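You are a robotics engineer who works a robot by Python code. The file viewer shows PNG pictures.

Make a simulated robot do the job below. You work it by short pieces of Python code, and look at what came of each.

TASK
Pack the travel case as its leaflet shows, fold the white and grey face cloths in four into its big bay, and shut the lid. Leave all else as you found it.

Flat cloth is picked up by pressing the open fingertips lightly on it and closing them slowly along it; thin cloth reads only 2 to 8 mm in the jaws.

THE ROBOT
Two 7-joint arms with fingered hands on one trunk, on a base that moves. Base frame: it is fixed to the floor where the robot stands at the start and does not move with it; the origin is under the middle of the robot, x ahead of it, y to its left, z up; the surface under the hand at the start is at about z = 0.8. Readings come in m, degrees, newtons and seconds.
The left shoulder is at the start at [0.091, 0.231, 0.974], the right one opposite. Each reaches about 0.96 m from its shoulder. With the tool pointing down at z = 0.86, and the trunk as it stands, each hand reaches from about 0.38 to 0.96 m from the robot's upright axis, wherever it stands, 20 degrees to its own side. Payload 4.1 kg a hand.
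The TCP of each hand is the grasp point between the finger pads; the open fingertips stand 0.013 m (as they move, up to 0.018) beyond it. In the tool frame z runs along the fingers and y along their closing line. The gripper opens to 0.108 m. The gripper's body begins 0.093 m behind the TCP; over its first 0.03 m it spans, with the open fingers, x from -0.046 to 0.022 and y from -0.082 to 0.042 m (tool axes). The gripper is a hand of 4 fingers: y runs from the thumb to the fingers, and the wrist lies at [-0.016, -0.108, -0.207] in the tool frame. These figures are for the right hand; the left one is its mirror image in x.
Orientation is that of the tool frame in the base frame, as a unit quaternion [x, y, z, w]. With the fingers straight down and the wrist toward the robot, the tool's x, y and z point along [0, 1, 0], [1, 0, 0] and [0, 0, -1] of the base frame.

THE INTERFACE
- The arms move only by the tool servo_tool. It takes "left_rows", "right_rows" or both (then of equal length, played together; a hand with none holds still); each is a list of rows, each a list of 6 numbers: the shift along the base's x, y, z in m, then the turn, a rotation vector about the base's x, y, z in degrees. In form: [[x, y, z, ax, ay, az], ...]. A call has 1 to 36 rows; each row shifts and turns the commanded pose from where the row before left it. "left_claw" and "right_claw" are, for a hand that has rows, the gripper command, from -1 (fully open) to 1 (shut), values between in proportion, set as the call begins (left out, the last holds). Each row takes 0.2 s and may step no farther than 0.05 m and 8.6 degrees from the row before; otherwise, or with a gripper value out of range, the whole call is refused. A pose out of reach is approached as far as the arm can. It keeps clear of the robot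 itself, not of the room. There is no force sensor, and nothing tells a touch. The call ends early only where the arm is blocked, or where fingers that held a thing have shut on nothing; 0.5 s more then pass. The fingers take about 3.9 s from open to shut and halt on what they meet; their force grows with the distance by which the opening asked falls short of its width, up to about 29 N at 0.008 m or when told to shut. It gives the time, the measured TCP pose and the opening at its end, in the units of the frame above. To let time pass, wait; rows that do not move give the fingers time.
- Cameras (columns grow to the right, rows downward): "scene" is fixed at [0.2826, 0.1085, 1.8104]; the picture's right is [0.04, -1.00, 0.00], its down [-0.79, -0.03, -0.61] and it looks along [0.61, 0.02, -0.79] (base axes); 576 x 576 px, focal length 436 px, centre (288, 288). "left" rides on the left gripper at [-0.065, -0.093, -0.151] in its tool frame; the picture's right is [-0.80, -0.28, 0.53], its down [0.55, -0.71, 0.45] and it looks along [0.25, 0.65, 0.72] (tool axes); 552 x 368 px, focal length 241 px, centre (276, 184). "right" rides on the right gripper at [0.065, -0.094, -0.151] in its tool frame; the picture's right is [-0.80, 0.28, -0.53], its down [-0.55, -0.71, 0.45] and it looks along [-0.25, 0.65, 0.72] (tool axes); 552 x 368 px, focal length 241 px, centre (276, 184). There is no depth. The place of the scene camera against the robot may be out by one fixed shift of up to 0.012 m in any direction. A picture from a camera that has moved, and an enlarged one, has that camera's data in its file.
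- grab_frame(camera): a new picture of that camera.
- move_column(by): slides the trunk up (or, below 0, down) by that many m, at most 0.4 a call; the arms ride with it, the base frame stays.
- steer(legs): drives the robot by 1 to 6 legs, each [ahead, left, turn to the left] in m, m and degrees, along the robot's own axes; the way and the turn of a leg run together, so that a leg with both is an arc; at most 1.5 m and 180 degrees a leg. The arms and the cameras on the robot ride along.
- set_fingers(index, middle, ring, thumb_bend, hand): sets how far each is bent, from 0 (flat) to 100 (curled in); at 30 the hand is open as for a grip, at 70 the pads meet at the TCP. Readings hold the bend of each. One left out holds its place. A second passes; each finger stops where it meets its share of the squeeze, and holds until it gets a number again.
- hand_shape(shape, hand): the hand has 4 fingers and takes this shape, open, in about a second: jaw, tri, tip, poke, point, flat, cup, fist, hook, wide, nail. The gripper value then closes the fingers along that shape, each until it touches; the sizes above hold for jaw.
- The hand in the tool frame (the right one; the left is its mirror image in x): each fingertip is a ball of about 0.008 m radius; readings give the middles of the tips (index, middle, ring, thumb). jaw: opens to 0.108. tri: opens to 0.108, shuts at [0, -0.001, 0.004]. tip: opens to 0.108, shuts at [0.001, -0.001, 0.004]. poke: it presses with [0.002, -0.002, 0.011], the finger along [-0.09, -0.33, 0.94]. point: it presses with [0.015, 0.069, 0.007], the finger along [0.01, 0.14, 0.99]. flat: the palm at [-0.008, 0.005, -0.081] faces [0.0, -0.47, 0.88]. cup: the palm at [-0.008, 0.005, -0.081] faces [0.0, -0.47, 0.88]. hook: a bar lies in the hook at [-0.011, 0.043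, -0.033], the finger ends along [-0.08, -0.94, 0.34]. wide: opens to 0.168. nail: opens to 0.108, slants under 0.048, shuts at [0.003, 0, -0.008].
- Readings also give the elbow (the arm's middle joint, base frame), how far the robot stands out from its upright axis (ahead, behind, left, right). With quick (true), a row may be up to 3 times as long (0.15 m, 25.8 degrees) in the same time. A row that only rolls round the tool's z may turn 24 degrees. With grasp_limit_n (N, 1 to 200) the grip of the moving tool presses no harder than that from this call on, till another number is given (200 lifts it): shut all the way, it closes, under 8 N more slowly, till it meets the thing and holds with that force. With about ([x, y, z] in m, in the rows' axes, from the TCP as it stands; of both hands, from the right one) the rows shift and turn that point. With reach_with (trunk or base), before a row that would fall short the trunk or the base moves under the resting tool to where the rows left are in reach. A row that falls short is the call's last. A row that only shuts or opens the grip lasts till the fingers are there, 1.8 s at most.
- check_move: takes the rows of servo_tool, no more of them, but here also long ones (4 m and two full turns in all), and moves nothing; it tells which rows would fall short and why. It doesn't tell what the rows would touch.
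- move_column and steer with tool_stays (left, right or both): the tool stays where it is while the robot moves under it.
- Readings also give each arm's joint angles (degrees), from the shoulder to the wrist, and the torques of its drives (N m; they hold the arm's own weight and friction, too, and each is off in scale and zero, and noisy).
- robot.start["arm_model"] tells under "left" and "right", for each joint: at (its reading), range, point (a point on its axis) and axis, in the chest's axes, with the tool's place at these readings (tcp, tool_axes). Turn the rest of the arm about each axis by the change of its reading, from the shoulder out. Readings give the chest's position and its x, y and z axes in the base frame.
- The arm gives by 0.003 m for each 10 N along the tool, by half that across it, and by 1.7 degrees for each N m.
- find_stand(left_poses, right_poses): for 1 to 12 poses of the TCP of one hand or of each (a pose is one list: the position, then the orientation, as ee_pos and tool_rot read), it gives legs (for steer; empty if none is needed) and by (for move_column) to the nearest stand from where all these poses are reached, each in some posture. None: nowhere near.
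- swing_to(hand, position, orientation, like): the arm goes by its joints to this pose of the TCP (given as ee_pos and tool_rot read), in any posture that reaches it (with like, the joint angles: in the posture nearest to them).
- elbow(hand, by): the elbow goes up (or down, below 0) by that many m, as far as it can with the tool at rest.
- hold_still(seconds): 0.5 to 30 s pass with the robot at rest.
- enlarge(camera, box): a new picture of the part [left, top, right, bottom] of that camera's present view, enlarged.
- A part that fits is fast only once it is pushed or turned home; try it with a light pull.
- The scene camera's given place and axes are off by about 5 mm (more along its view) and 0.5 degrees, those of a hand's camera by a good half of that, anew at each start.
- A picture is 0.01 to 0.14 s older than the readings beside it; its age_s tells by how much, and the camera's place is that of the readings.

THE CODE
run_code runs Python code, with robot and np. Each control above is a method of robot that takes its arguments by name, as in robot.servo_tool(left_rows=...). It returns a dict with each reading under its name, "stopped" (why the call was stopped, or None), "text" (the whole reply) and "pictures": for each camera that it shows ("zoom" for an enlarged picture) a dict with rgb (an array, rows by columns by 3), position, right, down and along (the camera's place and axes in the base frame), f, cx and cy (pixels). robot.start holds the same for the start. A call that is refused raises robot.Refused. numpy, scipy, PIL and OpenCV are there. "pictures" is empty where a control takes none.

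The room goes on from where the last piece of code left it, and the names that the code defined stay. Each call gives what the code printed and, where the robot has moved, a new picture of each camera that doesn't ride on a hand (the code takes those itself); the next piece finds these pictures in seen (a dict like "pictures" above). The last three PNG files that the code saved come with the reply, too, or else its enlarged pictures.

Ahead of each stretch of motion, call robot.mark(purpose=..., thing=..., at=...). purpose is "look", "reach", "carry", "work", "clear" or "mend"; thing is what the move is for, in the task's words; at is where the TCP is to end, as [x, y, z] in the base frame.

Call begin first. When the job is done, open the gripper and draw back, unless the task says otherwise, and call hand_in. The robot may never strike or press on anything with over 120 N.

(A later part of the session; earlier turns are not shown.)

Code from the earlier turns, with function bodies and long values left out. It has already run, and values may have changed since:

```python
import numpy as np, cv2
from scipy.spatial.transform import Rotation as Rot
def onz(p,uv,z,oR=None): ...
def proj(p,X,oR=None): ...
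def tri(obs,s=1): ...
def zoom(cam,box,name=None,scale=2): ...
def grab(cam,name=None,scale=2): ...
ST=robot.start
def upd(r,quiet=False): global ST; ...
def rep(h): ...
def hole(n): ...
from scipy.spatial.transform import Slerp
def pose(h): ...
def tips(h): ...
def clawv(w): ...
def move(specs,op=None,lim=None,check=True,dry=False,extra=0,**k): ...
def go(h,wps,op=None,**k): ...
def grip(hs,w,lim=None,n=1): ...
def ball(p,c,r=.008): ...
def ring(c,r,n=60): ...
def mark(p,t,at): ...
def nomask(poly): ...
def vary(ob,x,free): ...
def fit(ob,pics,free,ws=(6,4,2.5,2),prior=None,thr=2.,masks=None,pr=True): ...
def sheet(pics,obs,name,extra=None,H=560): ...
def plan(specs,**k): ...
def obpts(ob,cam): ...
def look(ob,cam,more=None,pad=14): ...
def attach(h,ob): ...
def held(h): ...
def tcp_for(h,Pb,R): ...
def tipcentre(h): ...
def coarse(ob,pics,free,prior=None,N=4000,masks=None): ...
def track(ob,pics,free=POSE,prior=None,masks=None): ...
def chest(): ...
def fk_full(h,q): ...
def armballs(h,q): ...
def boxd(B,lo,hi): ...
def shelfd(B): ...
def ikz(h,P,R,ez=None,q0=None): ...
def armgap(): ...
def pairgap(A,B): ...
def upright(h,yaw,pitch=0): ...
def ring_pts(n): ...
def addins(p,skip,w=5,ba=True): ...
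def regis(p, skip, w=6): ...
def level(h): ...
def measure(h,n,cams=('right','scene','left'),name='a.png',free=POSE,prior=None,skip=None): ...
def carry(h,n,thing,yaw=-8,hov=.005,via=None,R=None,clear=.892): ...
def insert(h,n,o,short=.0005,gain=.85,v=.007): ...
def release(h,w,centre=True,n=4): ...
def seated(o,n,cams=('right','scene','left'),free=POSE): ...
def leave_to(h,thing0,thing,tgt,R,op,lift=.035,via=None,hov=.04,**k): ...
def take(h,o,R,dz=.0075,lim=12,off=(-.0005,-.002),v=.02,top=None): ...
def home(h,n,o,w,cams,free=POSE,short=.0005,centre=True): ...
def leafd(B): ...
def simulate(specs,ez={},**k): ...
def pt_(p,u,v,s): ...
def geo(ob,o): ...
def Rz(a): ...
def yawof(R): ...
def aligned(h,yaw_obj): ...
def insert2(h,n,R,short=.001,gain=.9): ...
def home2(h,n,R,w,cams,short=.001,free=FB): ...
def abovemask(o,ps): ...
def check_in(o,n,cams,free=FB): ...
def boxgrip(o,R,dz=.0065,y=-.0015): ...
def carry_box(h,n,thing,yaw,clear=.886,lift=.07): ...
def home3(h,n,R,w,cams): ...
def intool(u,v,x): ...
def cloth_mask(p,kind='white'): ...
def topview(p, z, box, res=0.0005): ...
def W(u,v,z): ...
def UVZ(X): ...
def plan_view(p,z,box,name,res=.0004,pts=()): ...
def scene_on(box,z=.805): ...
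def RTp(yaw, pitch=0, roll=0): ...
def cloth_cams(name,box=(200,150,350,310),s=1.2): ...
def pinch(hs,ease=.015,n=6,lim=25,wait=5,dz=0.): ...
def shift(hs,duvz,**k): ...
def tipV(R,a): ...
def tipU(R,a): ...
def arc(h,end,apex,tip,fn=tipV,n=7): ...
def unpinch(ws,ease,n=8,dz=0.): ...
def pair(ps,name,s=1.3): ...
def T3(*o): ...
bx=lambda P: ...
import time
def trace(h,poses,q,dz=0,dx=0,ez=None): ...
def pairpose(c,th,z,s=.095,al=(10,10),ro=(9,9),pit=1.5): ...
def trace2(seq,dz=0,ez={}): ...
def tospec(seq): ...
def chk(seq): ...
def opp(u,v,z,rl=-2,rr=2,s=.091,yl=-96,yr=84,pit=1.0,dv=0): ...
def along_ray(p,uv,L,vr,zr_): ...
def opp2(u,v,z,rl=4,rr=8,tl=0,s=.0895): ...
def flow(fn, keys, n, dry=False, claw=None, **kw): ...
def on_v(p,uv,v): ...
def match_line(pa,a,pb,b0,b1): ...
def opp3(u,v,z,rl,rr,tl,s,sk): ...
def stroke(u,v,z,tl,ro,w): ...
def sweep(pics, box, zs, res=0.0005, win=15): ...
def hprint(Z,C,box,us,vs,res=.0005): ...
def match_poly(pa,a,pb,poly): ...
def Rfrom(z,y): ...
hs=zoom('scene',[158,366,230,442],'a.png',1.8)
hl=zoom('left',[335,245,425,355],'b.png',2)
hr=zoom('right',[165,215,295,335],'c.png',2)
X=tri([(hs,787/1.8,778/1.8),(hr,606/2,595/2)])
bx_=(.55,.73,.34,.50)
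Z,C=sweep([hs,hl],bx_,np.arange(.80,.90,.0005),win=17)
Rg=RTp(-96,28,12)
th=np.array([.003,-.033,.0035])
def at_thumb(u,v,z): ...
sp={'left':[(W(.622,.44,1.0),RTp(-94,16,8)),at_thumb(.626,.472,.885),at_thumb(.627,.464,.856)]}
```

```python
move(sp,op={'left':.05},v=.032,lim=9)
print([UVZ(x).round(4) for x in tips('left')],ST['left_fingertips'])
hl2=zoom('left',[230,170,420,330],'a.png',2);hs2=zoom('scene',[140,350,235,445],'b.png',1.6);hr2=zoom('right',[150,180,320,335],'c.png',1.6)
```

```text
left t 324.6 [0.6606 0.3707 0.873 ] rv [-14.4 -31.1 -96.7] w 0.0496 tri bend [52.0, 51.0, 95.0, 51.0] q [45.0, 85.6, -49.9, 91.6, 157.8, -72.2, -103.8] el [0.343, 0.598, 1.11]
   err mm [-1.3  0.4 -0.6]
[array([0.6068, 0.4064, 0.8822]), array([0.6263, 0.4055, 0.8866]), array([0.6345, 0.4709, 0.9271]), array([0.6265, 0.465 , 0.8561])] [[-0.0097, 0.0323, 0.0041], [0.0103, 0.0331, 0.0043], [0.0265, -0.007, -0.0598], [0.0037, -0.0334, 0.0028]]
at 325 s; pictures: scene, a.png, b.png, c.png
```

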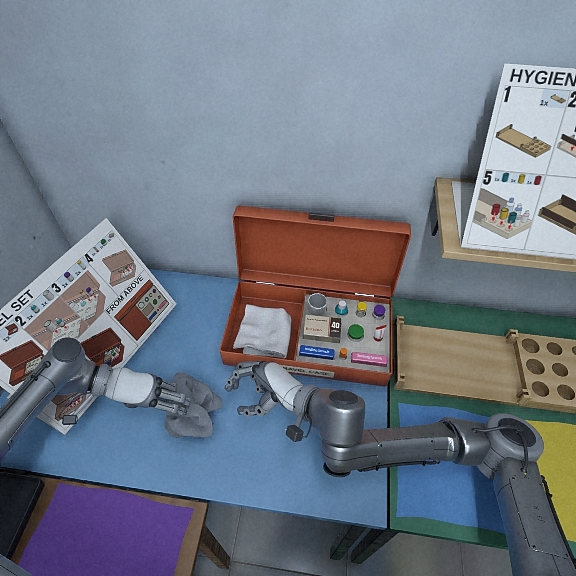

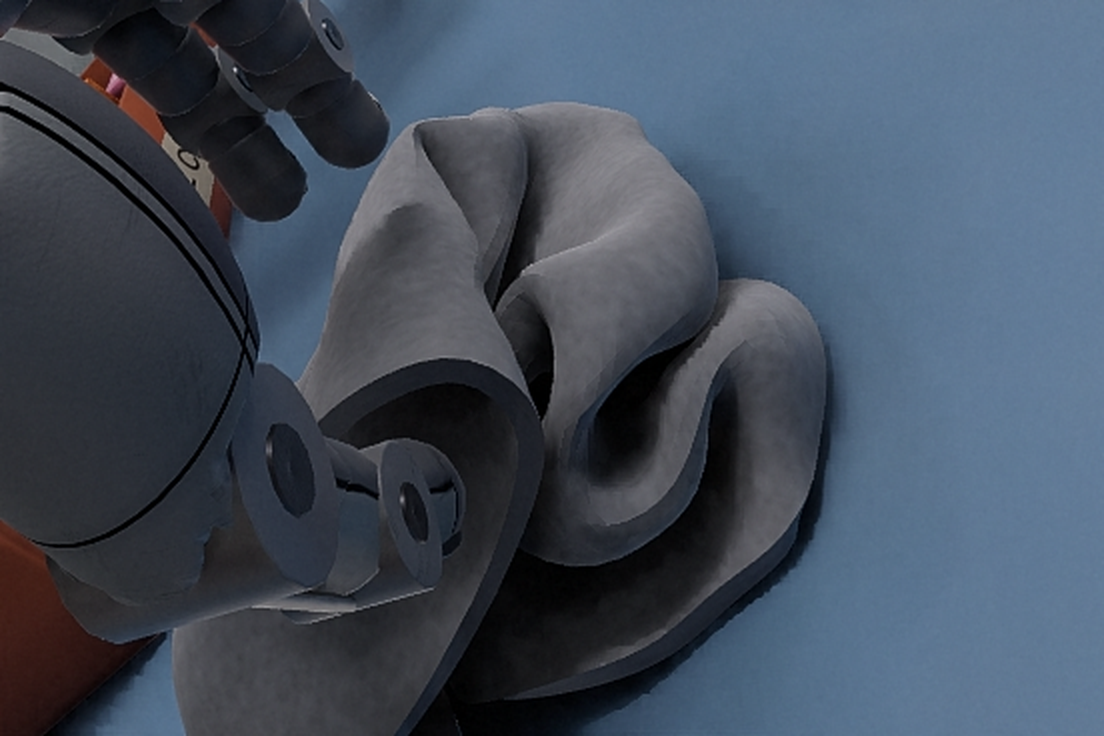

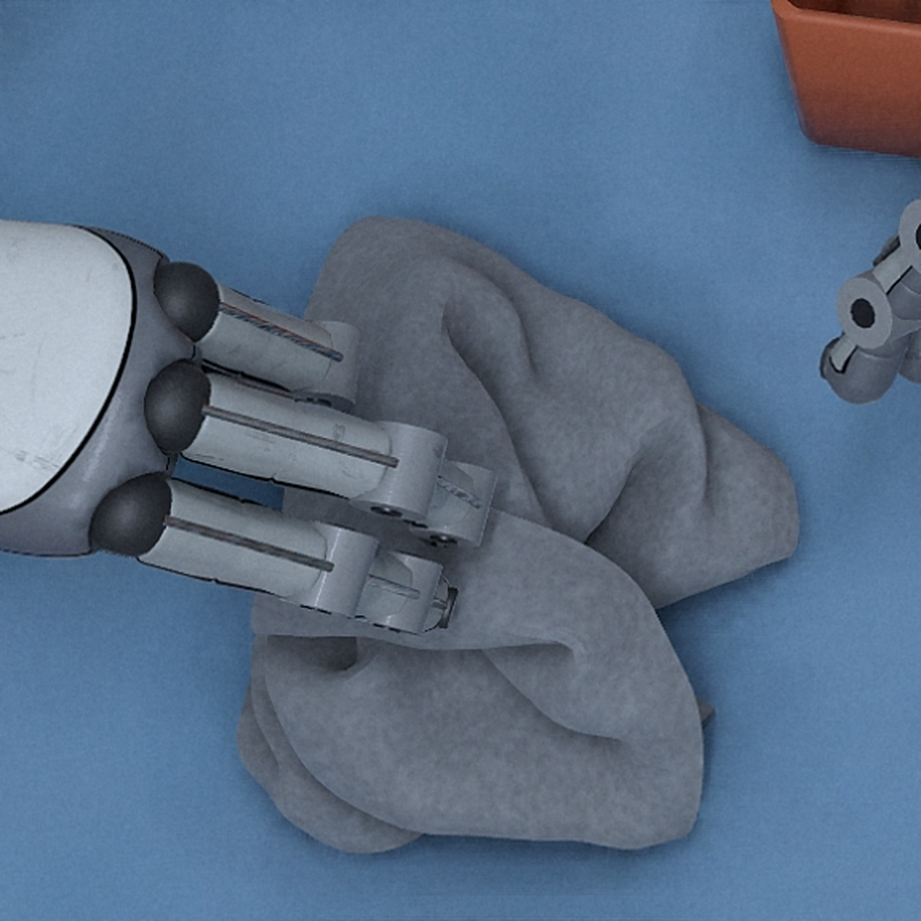

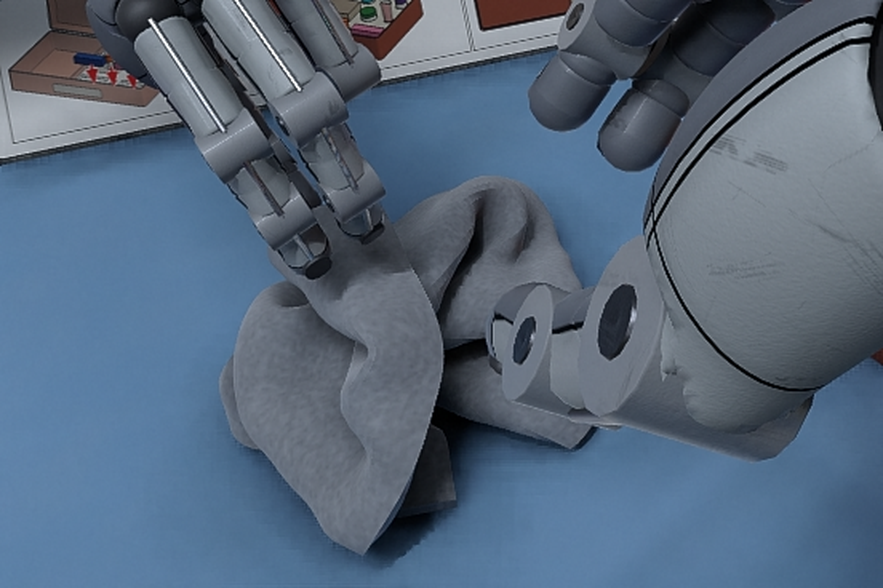

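```python
th=np.array(ST['left_fingertips'][3])
move({'left':[at_thumb(.6305,.459,.844),at_thumb(.631,.438,.8415)]},v=.007)
print([UVZ(x).round(4) for x in tips('left')])
hl2=zoom('left',[230,170,420,330],'c.png',1.5)
pinch(['left'],ease=-.002,n=6,lim=9,wait=6)
hl2=zoom('left',[230,170,420,330],'a.png',2);hr2=zoom('right',[150,180,320,335],'b.png',1.6)
```

```text
left t 326.4 [0.6629 0.3431 0.8587] rv [-14.7 -30.8 -96.4] w 0.0496 tri bend [52.0, 51.0, 95.0, 51.0] q [39.3, 82.0, -42.6, 95.1, 152.4, -68.9, -99.0] el [0.345, 0.597, 1.084]
   err mm [ 0.4 -0.3  0.2]
[array([0.6121, 0.3792, 0.868 ]), array([0.6317, 0.3783, 0.8723]), array([0.6399, 0.4438, 0.9126]), array([0.6313, 0.4378, 0.8417])]
left t 331.7 [0.6639 0.345  0.8585] rv [-14.6 -30.9 -96.2] w 0.0 tri bend [70.0, 71.0, 100.0, 70.0] q [39.3, 81.9, -42.5, 94.6, 152.4, -69.3, -99.2] el [0.345, 0.596, 1.084]
   uvz [0.6248 0.4116 0.8585] [[-0.0103, 0.0019, 0.0032], [0.0098, 0.002, 0.0052], [0.0271, -0.0052, -0.0711], [0.0003, -0.0126, 0.0046]]
at 332 s; pictures: scene, c.png, a.png, b.png
```

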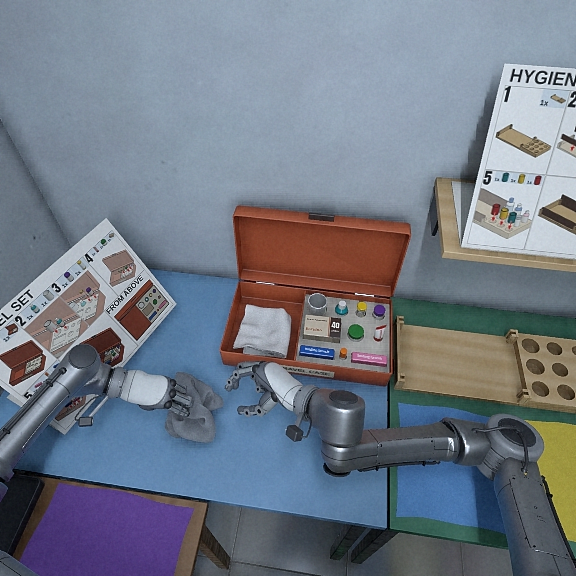

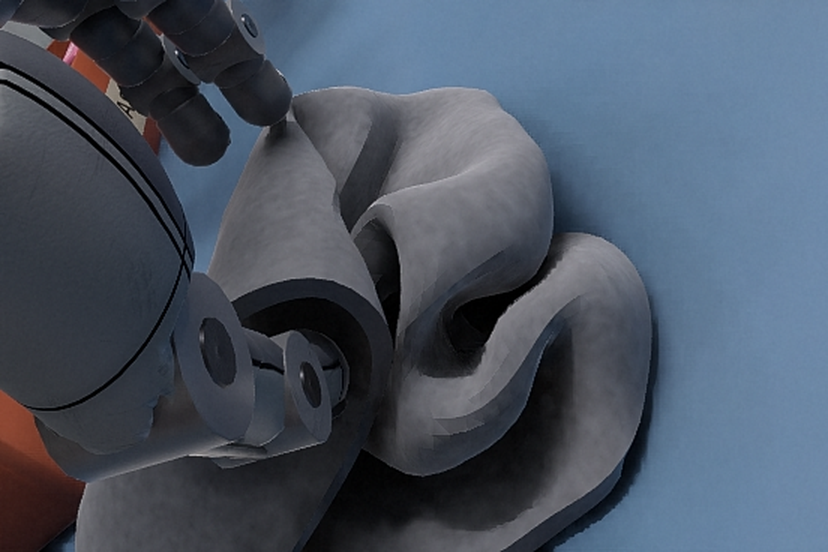

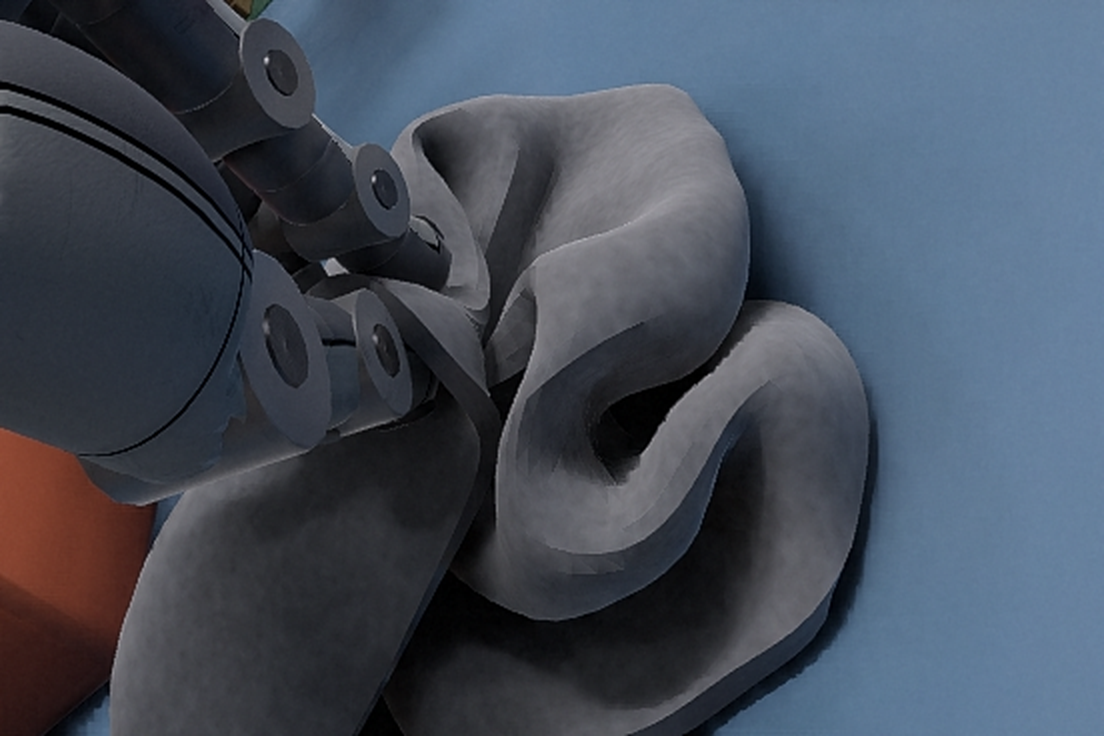

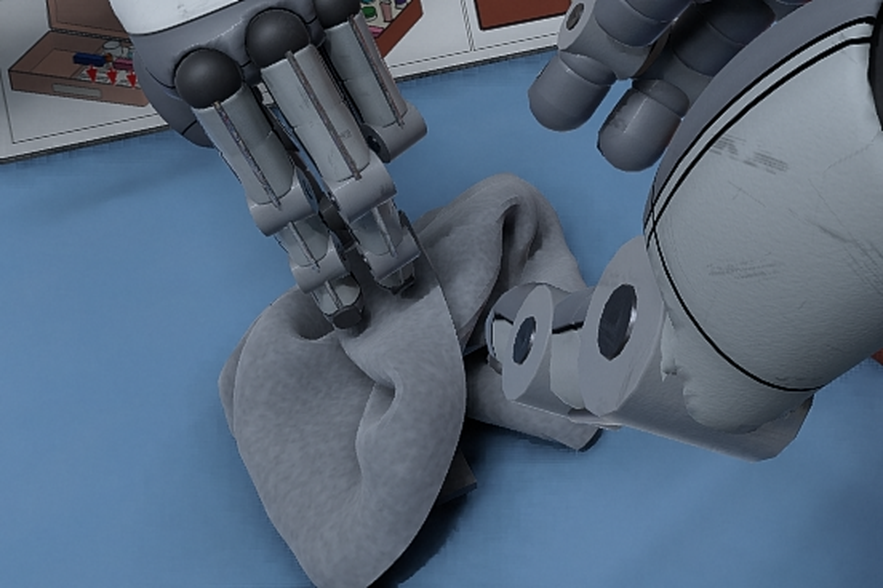

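```python
mark('carry','grey face cloth',W(.63,.42,1.15))
sp={'left':[(W(.625,.415,.92),RTp(-92,20,8)),(W(.628,.42,1.04),RTp(-82,8,3)),(W(.63,.425,1.152),RTp(-72,0,0))]}
simulate(sp);move(sp,v=.02)
print(ST['left_fingertips'])
hs=zoom('scene',[120,310,250,440],'a.png',1.6);pr=grab('right','b.png',2);hl=zoom('left',[265,195,465,355],'c.png',1.6)
```

```text
left n 9 ikerr 0.0 shelf 0.489 leaf 0.064 lowest 0.947 q [ 79.  89. -43. 101. 130. -85. -30.]
arms gap 0.102
left t 335.6 [0.67   0.3579 1.1529] rv [  0.2   0.2 -72.1] w 0.0 tri bend [70.0, 71.0, 100.0, 70.0] q [80.2, 89.7, -43.6, 101.1, 130.9, -85.6, -29.8] el [0.357, 0.576, 1.22]
   err mm [-0.5  0.1  0.9]
[[-0.0102, 0.0011, 0.0036], [0.0098, 0.002, 0.0052], [0.0271, -0.0052, -0.0711], [0.0002, -0.013, 0.005]]
at 337 s; pictures: scene, a.png, b.png, c.png
```

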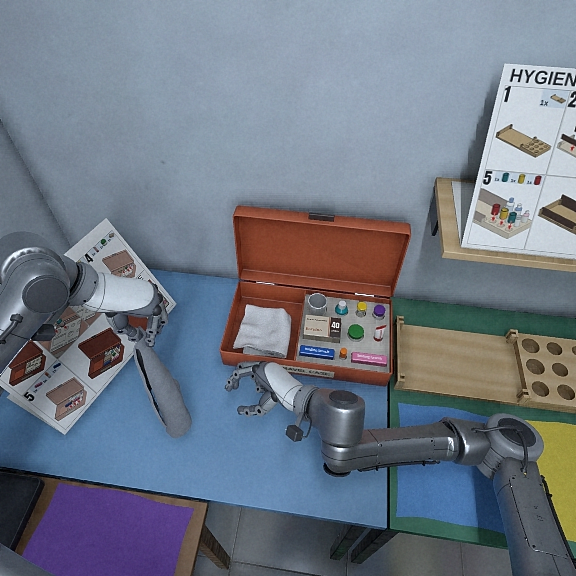

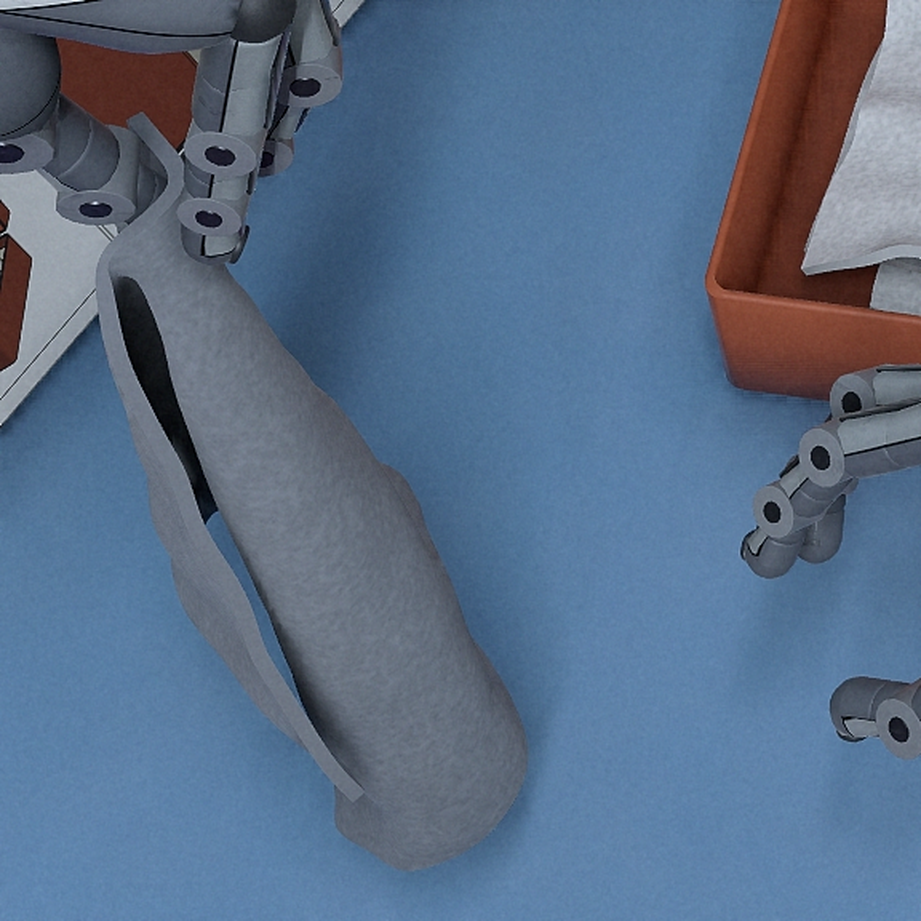

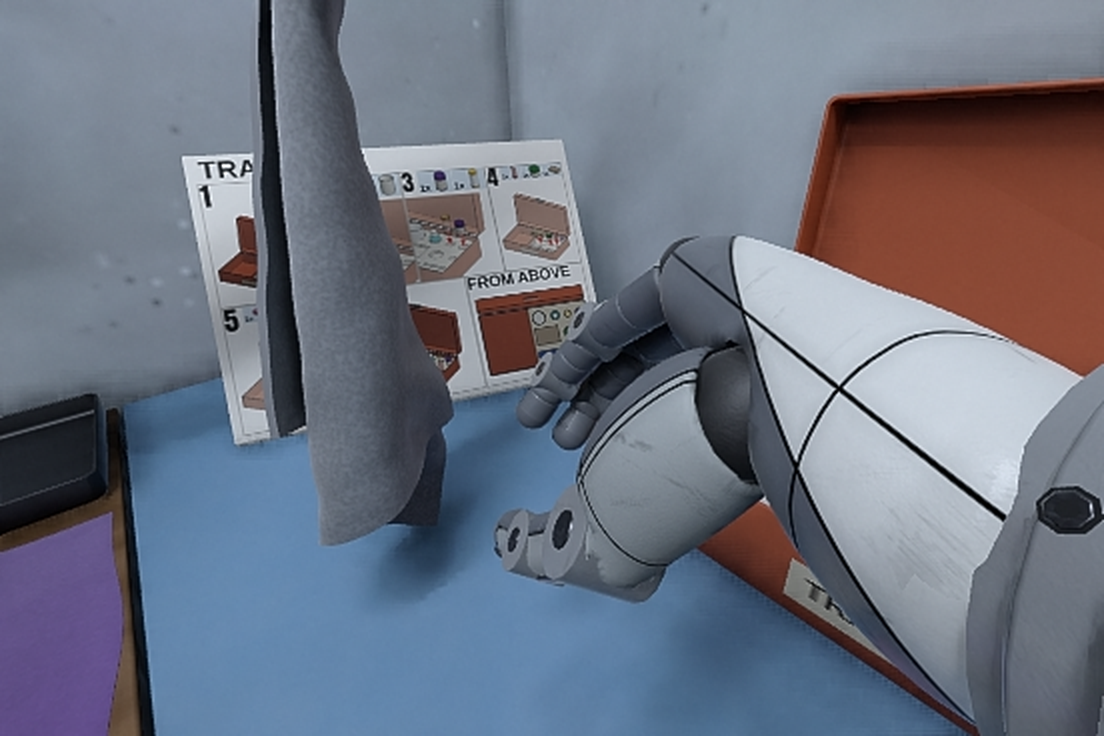

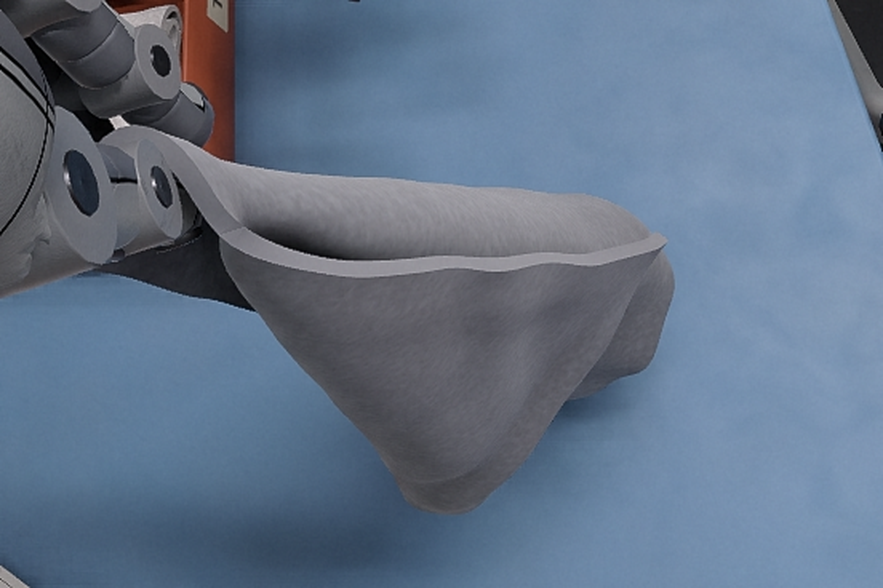

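```python
hs=zoom('scene',[130,360,210,440],'a.png',1.8);hr=zoom('right',[90,130,280,290],'b.png',2);hl=zoom('left',[330,215,440,345],'c.png',2);print(ST['time'],robot.grab_frame(camera='left').get('time'))
```

```text
335.6 None
at 340 s; pictures: a.png, b.png, c.png
```

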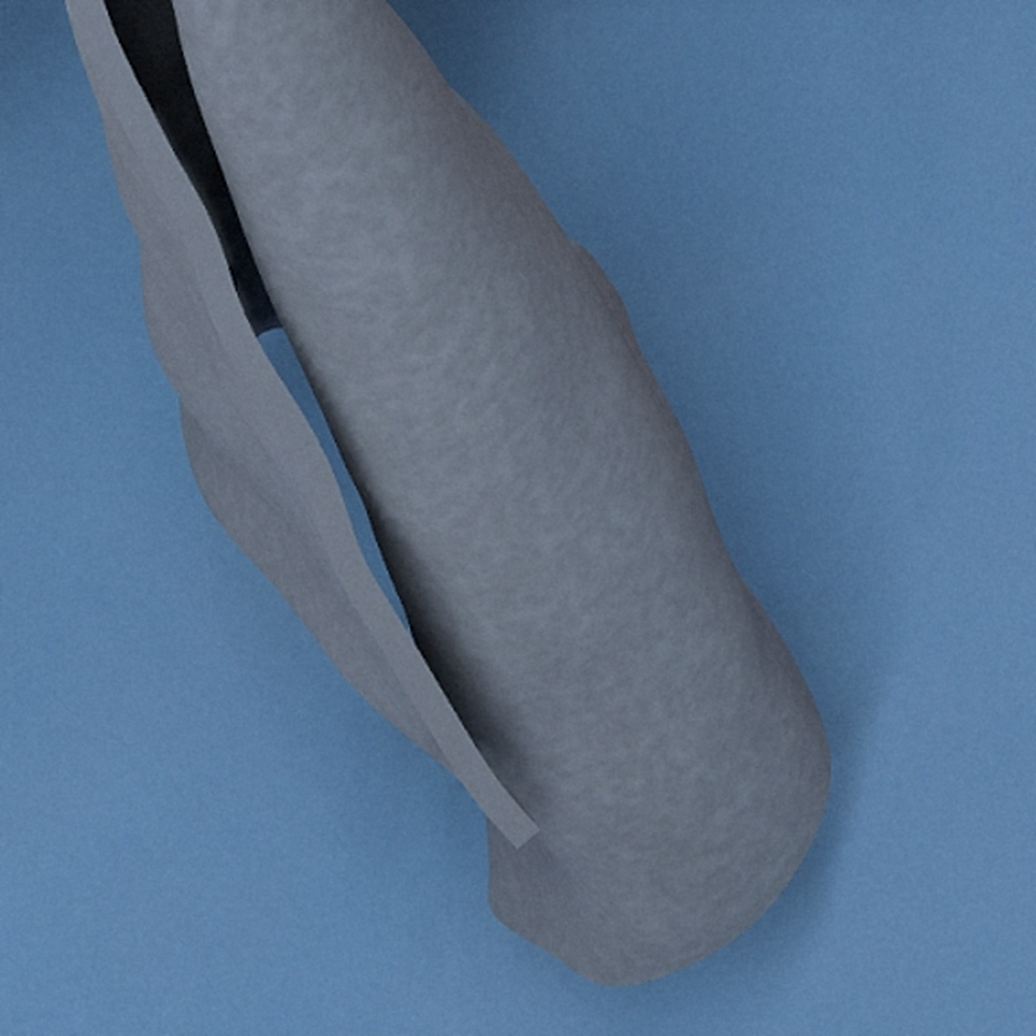

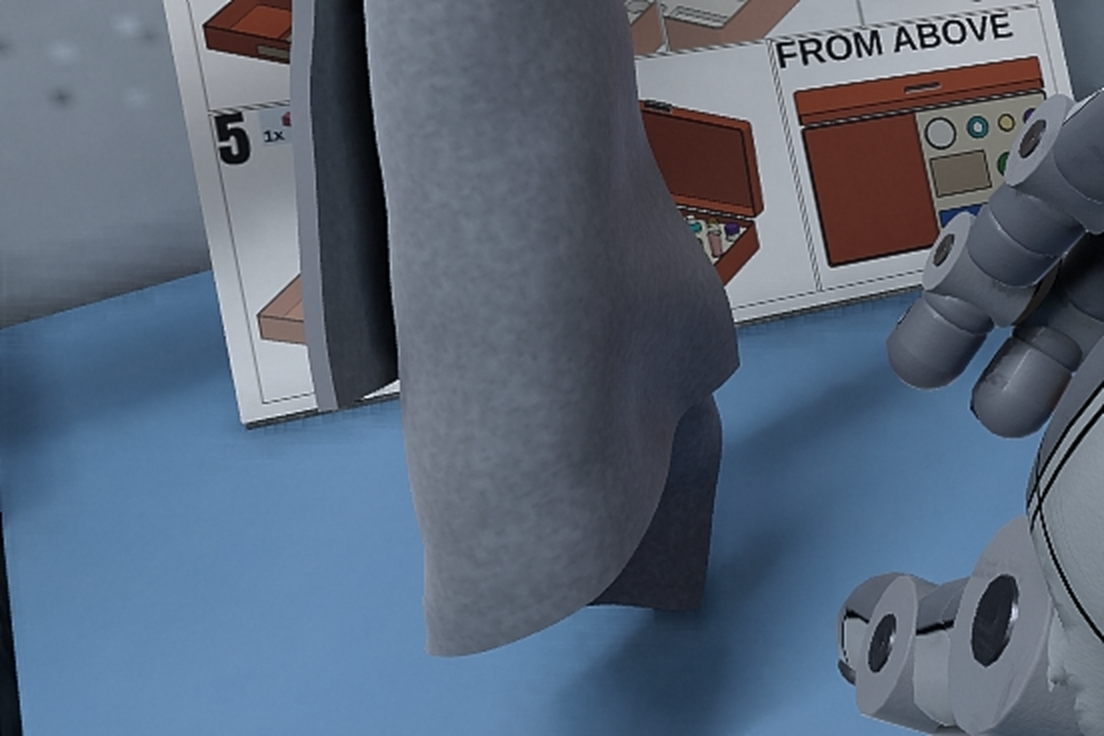

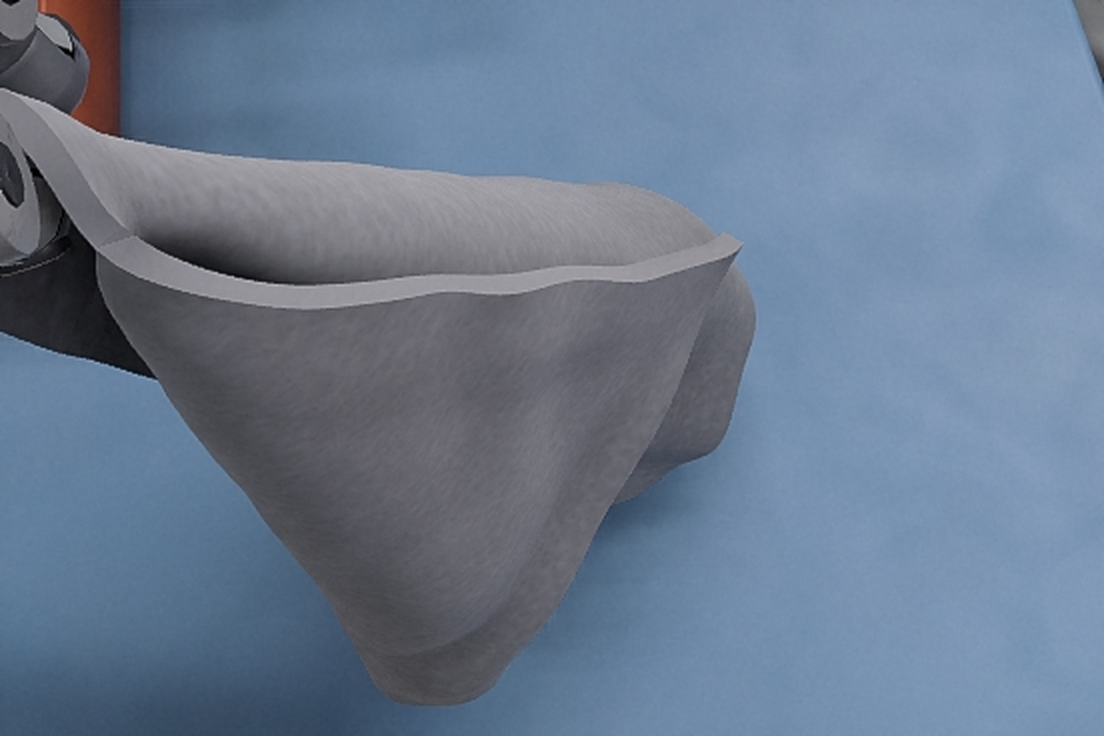

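```python
X=tri([(hs,528/1.8,838/1.8),(hr,328/2,409/2),(hl,733/2,241/2)]);print('D',UVZ(X[0]),X[1])
eD=np.array([(528,838),(470,765),(400,640),(340,520),(300,430),(240,320),(190,200)])/1.8
for a_ in[(640,273),(580,275),(500,285),(440,285),(300,297)]: print('edge up',match_poly(hl,np.array(a_)/2,hs,eD))
eL=np.array([(741,246),(690,360),(655,440),(605,510),(565,600),(520,660),(490,695)])/2
for a_ in[(350,402),(375,391),(397,380)]: print('edge low',match_poly(hr,np.array(a_)/2,hl,eL))
X=tri([(hs,612/1.8,985/1.8),(hl,755/2,310/2)]);print('near flute',UVZ(X[0]),X[1])
X=tri([(hs,492/1.8,915/1.8),(hl,718/2,450/2)]);print('near flute left',UVZ(X[0]),X[1])
P,R=pose('left');print('A pinch',UVZ(P+R@np.array([0,-.005,.004])))
```

```text
D [0.5529 0.4034 0.9495] [1.1, 0.5, 0.8]
edge up (array([0.5677, 0.4189, 0.9933]), [0.0, 0.0])
edge up (array([0.5748, 0.4242, 1.0205]), [0.0, 0.0])
edge up (array([0.5834, 0.4311, 1.0495]), [0.0, 0.0])
edge up (array([0.5887, 0.4345, 1.069 ]), [0.0, 0.0])
edge up (array([0.6023, 0.4381, 1.0728]), [7.9, 7.9])
edge low (array([0.5582, 0.4147, 0.9436]), [0.0, 0.0])
edge low (array([0.5647, 0.4239, 0.9391]), [0.0, 0.0])
edge low (array([0.5711, 0.4332, 0.9348]), [0.0, 0.0])
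near flute [0.5557 0.4052 0.874 ] [0.7, 0.7]
near flute left [0.5727 0.4365 0.8478] [0.5, 0.5]
A pinch [0.6275 0.4296 1.1489]
at 340 s; pictures: none, as the robot has not moved
```

```python
mark('reach','grey face cloth: its second corner',W(.615,.295,.96))
def Rside(yaw,el,pit=0):
    # closing line along yaw (case frame), fingers pointing left, el degrees below the level
    f=W(np.cos(np.radians(yaw)),np.sin(np.radians(yaw)),0);l=W(-np.sin(np.radians(yaw)),np.cos(np.radians(yaw)),0)
    z=l*np.cos(np.radians(el))-np.array([0,0,1.])*np.sin(np.radians(el));z=z*np.cos(np.radians(pit))+f*np.sin(np.radians(pit))
    return Rfrom(z,f)
Rb=Rside(4,38,18)
Pb=W(.614,.27,.955)-Rb[:,2]*.065
sp={'left':[(W(.645,.38,1.155),RTp(-55,0,0)),(W(.66,.335,1.155),RTp(-37,0,0))],'right':[(W(.605,.235,.985),Rside(18,44,15)),(Pb,Rb)]}
simulate(sp);chk([{h:sp[h][i] for h in sp} for i in range(2)])
```

```text
left n 8 ikerr 0.0 shelf 0.403 leaf 0.28 lowest 1.089 q [ 87.  86. -50. 119. 105. -74.  23.]
right n 8 ikerr 0.0 shelf 0.284 leaf 0.389 lowest 0.853 q [  57.   14.  -68.  133.   -5. -100.  126.]
arms gap 0.194
every row is in reach
left fingertips at the last pose, as now bent (base frame): [[0.686, 0.257, 1.151], [0.699, 0.272, 1.15], [0.703, 0.29, 1.226], [0.681, 0.273, 1.15]]
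right fingertips at the last pose, as now bent (base frame): [[0.641, 0.158, 1.003], [0.642, 0.147, 0.989], [0.589, 0.099, 1.005], [0.595, 0.164, 0.985]]
at 340 s; pictures: scene
```

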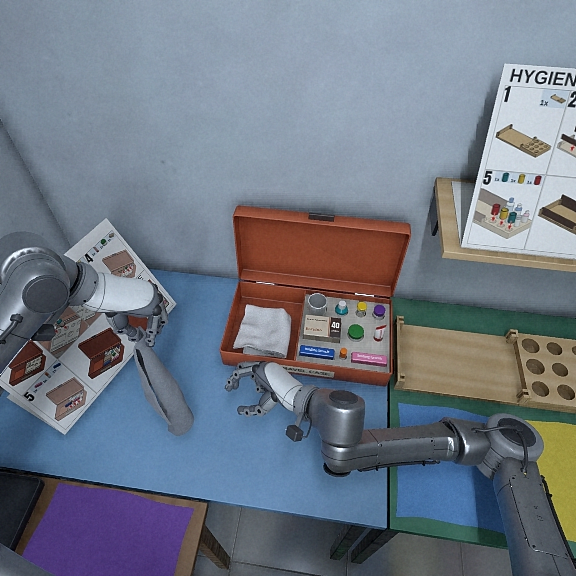

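```python
Rb=Rside(19,42,12)
Pb=W(.647,.276,.957)-Rb[:,2]*.07
sp={'left':[(W(.652,.39,1.156),RTp(-47,0,0)),(W(.679,.349,1.158),RTp(-22,0,0))],'right':[(W(.632,.245,.99),Rside(26,44,12)),(Pb,Rb)]}
simulate(sp)
P0l,R0l=pose('left');P0r,R0r=pose('right');sl_=Slerp([0,1],Rot.from_matrix([R0l,sp['left'][1][1]]));sr_=Slerp([0,1],Rot.from_matrix([R0r,Rb]))
def both(t,*_):
    tr=min(1,t*1.7);tr=tr*tr*(3-2*tr)
    return {'left':(P0l+(sp['left'][1][0]-P0l)*t,sl_(t).as_matrix()),'right':(P0r+(Pb-P0r)*tr,sr_(tr).as_matrix())}
def play(fn,ts,claw=None,**kw):
    a={}
    for h in fn(0):
        P,R=pose(h);rows=[]
        for t in ts:
            P2,R2=fn(t)[h];rows.append([float(x) for x in np.r_[P2-P,np.degrees(Rot.from_matrix(R2@R.T).as_rotvec())]]);P,R=P2,R2
        a[h+'_rows']=rows
    c=robot.check_move(**a)['text']
    if 'every row is in reach' not in c: print(c);return
    for h,w in (claw or {}).items(): a[h+'_claw']=clawv(w)
    r=robot.servo_tool(**a,**kw);upd(r);print('stopped',r['stopped'])
    for h in fn(0): rep(h);print('    uvz',UVZ(pose(h)[0]),ST[h+'_fingertips'])
t_=np.linspace(0,1,16)[1:];play(both,t_**3*(10-15*t_+6*t_**2))
hs=zoom('scene',[160,320,280,440],'a.png',1.6);pr=grab('right','b.png',2);hl=zoom('left',[265,195,465,355],'c.png',1.6)
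```

```text
left n 9 ikerr 0.0 shelf 0.416 leaf 0.28 lowest 1.089 q [ 89.  84. -53. 119.  95. -77.  38.]
right n 9 ikerr 0.0 shelf 0.264 leaf 0.385 lowest 0.913 q [ 62.  28. -60. 127.  22. -71. 114.]
arms gap 0.189
stopped None
left t 343.0 [0.7116 0.2771 1.1574] rv [ -0.2  -0.1 -22.2] w 0.0 tri bend [70.0, 71.0, 100.0, 70.0] q [88.1, 84.8, -52.0, 119.5, 95.8, -77.0, 38.3] el [0.388, 0.557, 1.234]
    uvz [0.6792 0.349  1.1574] [[-0.0102, 0.0011, 0.0036], [0.0098, 0.002, 0.0052], [0.0271, -0.0052, -0.0711], [0.0002, -0.0121, 0.0053]]
right t 343.0 [0.6697 0.1549 1.0026] rv [48.7 -5.6  6.9] w 0.0347 tri bend [58.0, 57.0, 95.0, 57.0] q [62.2, 27.7, -59.6, 127.7, 21.9, -72.3, 113.8] el [0.559, -0.327, 0.966]
    uvz [0.6502 0.2231 1.0026] [[0.0093, 0.0246, 0.0038], [-0.009, 0.0254, 0.0044], [-0.0272, -0.0084, -0.059], [-0.0019, -0.0247, 0.0022]]
at 343 s; pictures: scene, a.png, b.png, c.png
```

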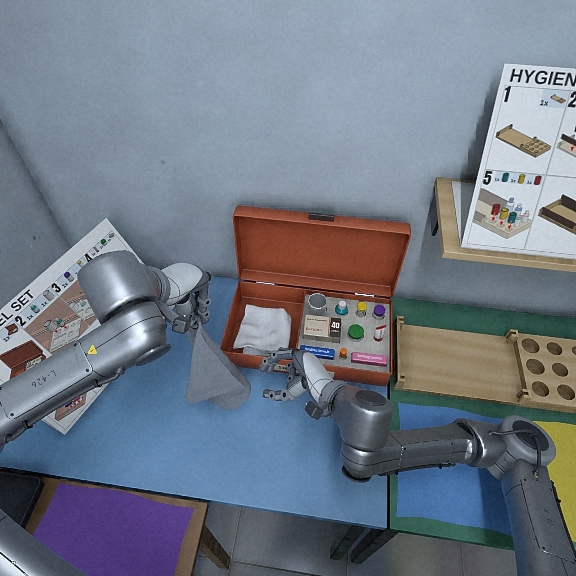

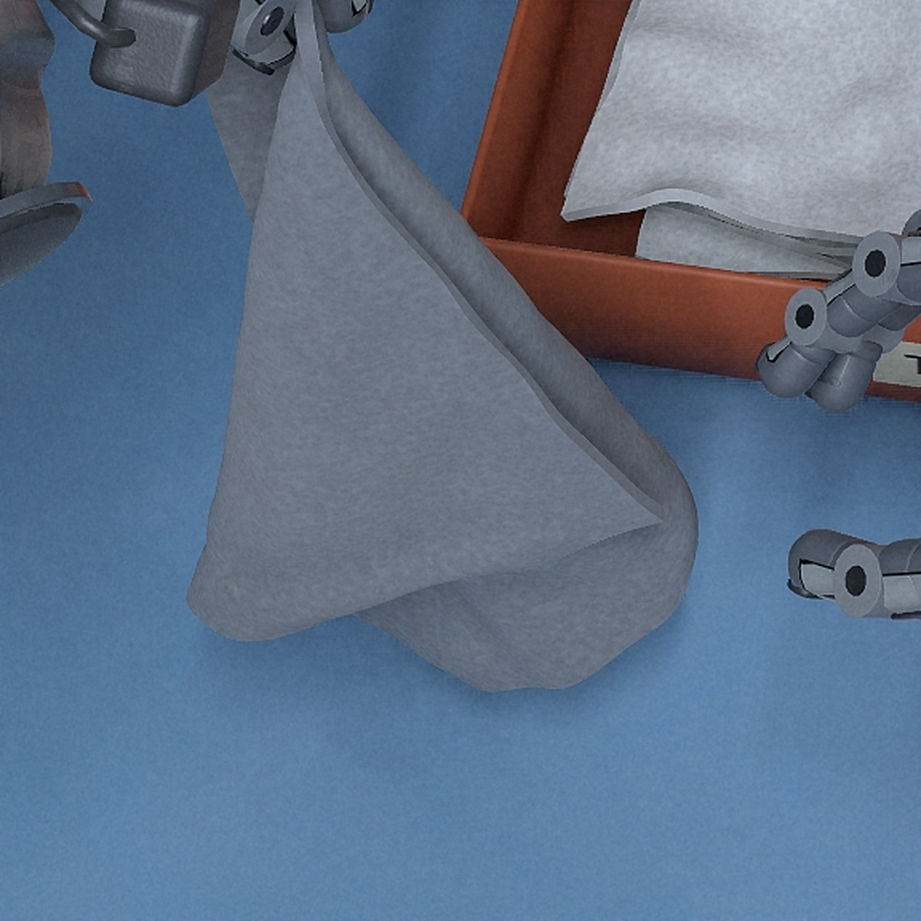

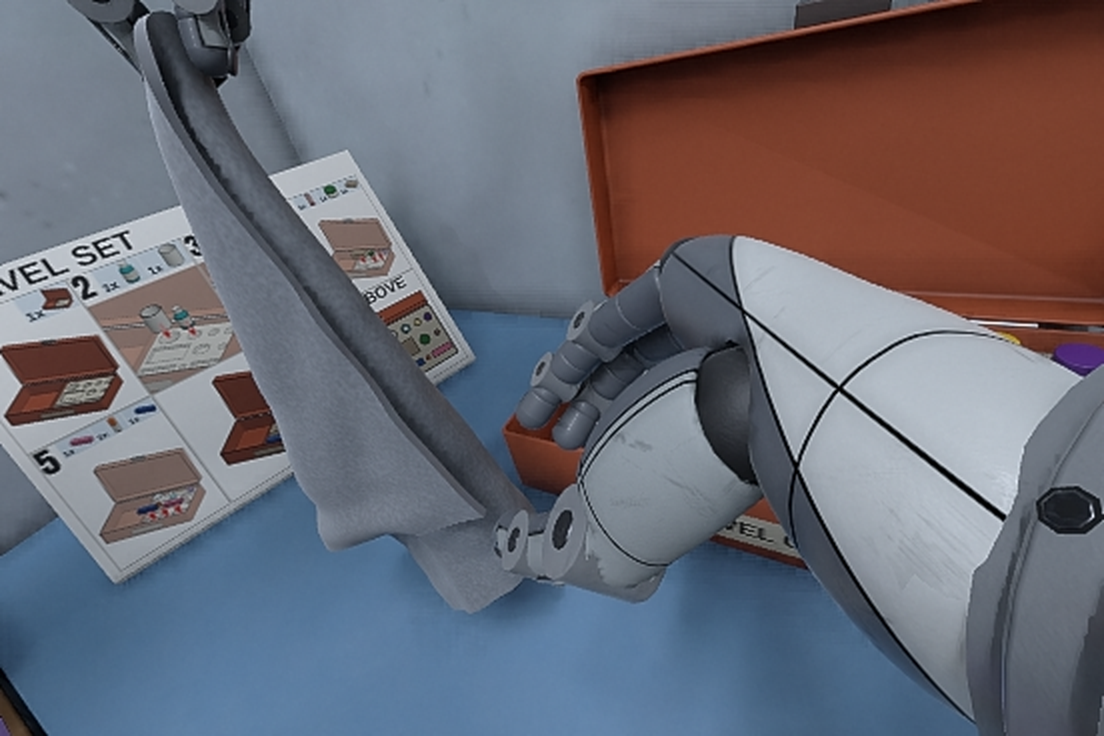

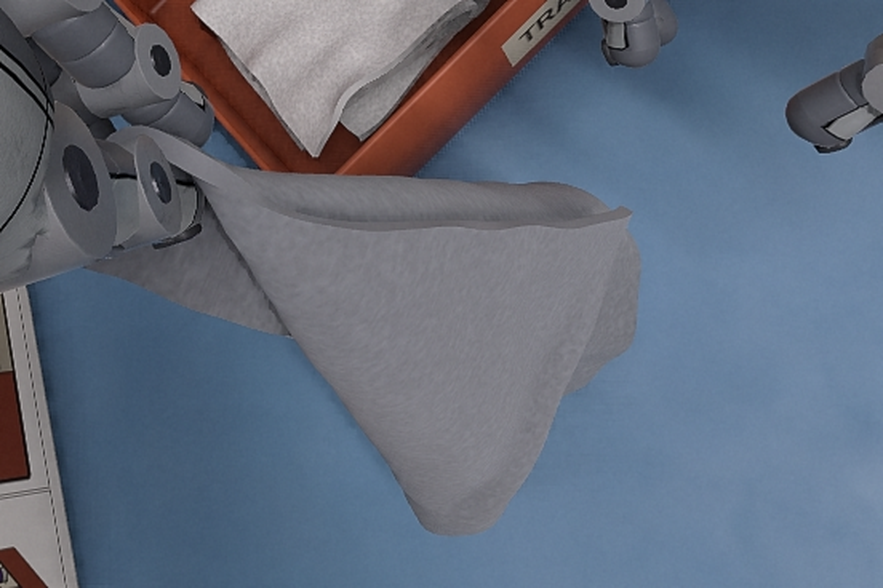

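```python
X=tri([(hs,661/1.6,521/1.6),(pr,484/2,514/2),(hl,628/1.6,212/1.6)]);print('D before',UVZ(X[0]),X[1])
time.sleep(2)
hs=zoom('scene',[205,350,275,420],'a.png',1.6);hr=zoom('right',[160,170,310,310],'b.png',2);hl=zoom('left',[345,225,445,315],'c.png',1.6)
```

```text
D before [0.6524 0.2703 0.9506] [1.0, 0.7, 0.5]
at 343 s; pictures: a.png, b.png, c.png
```

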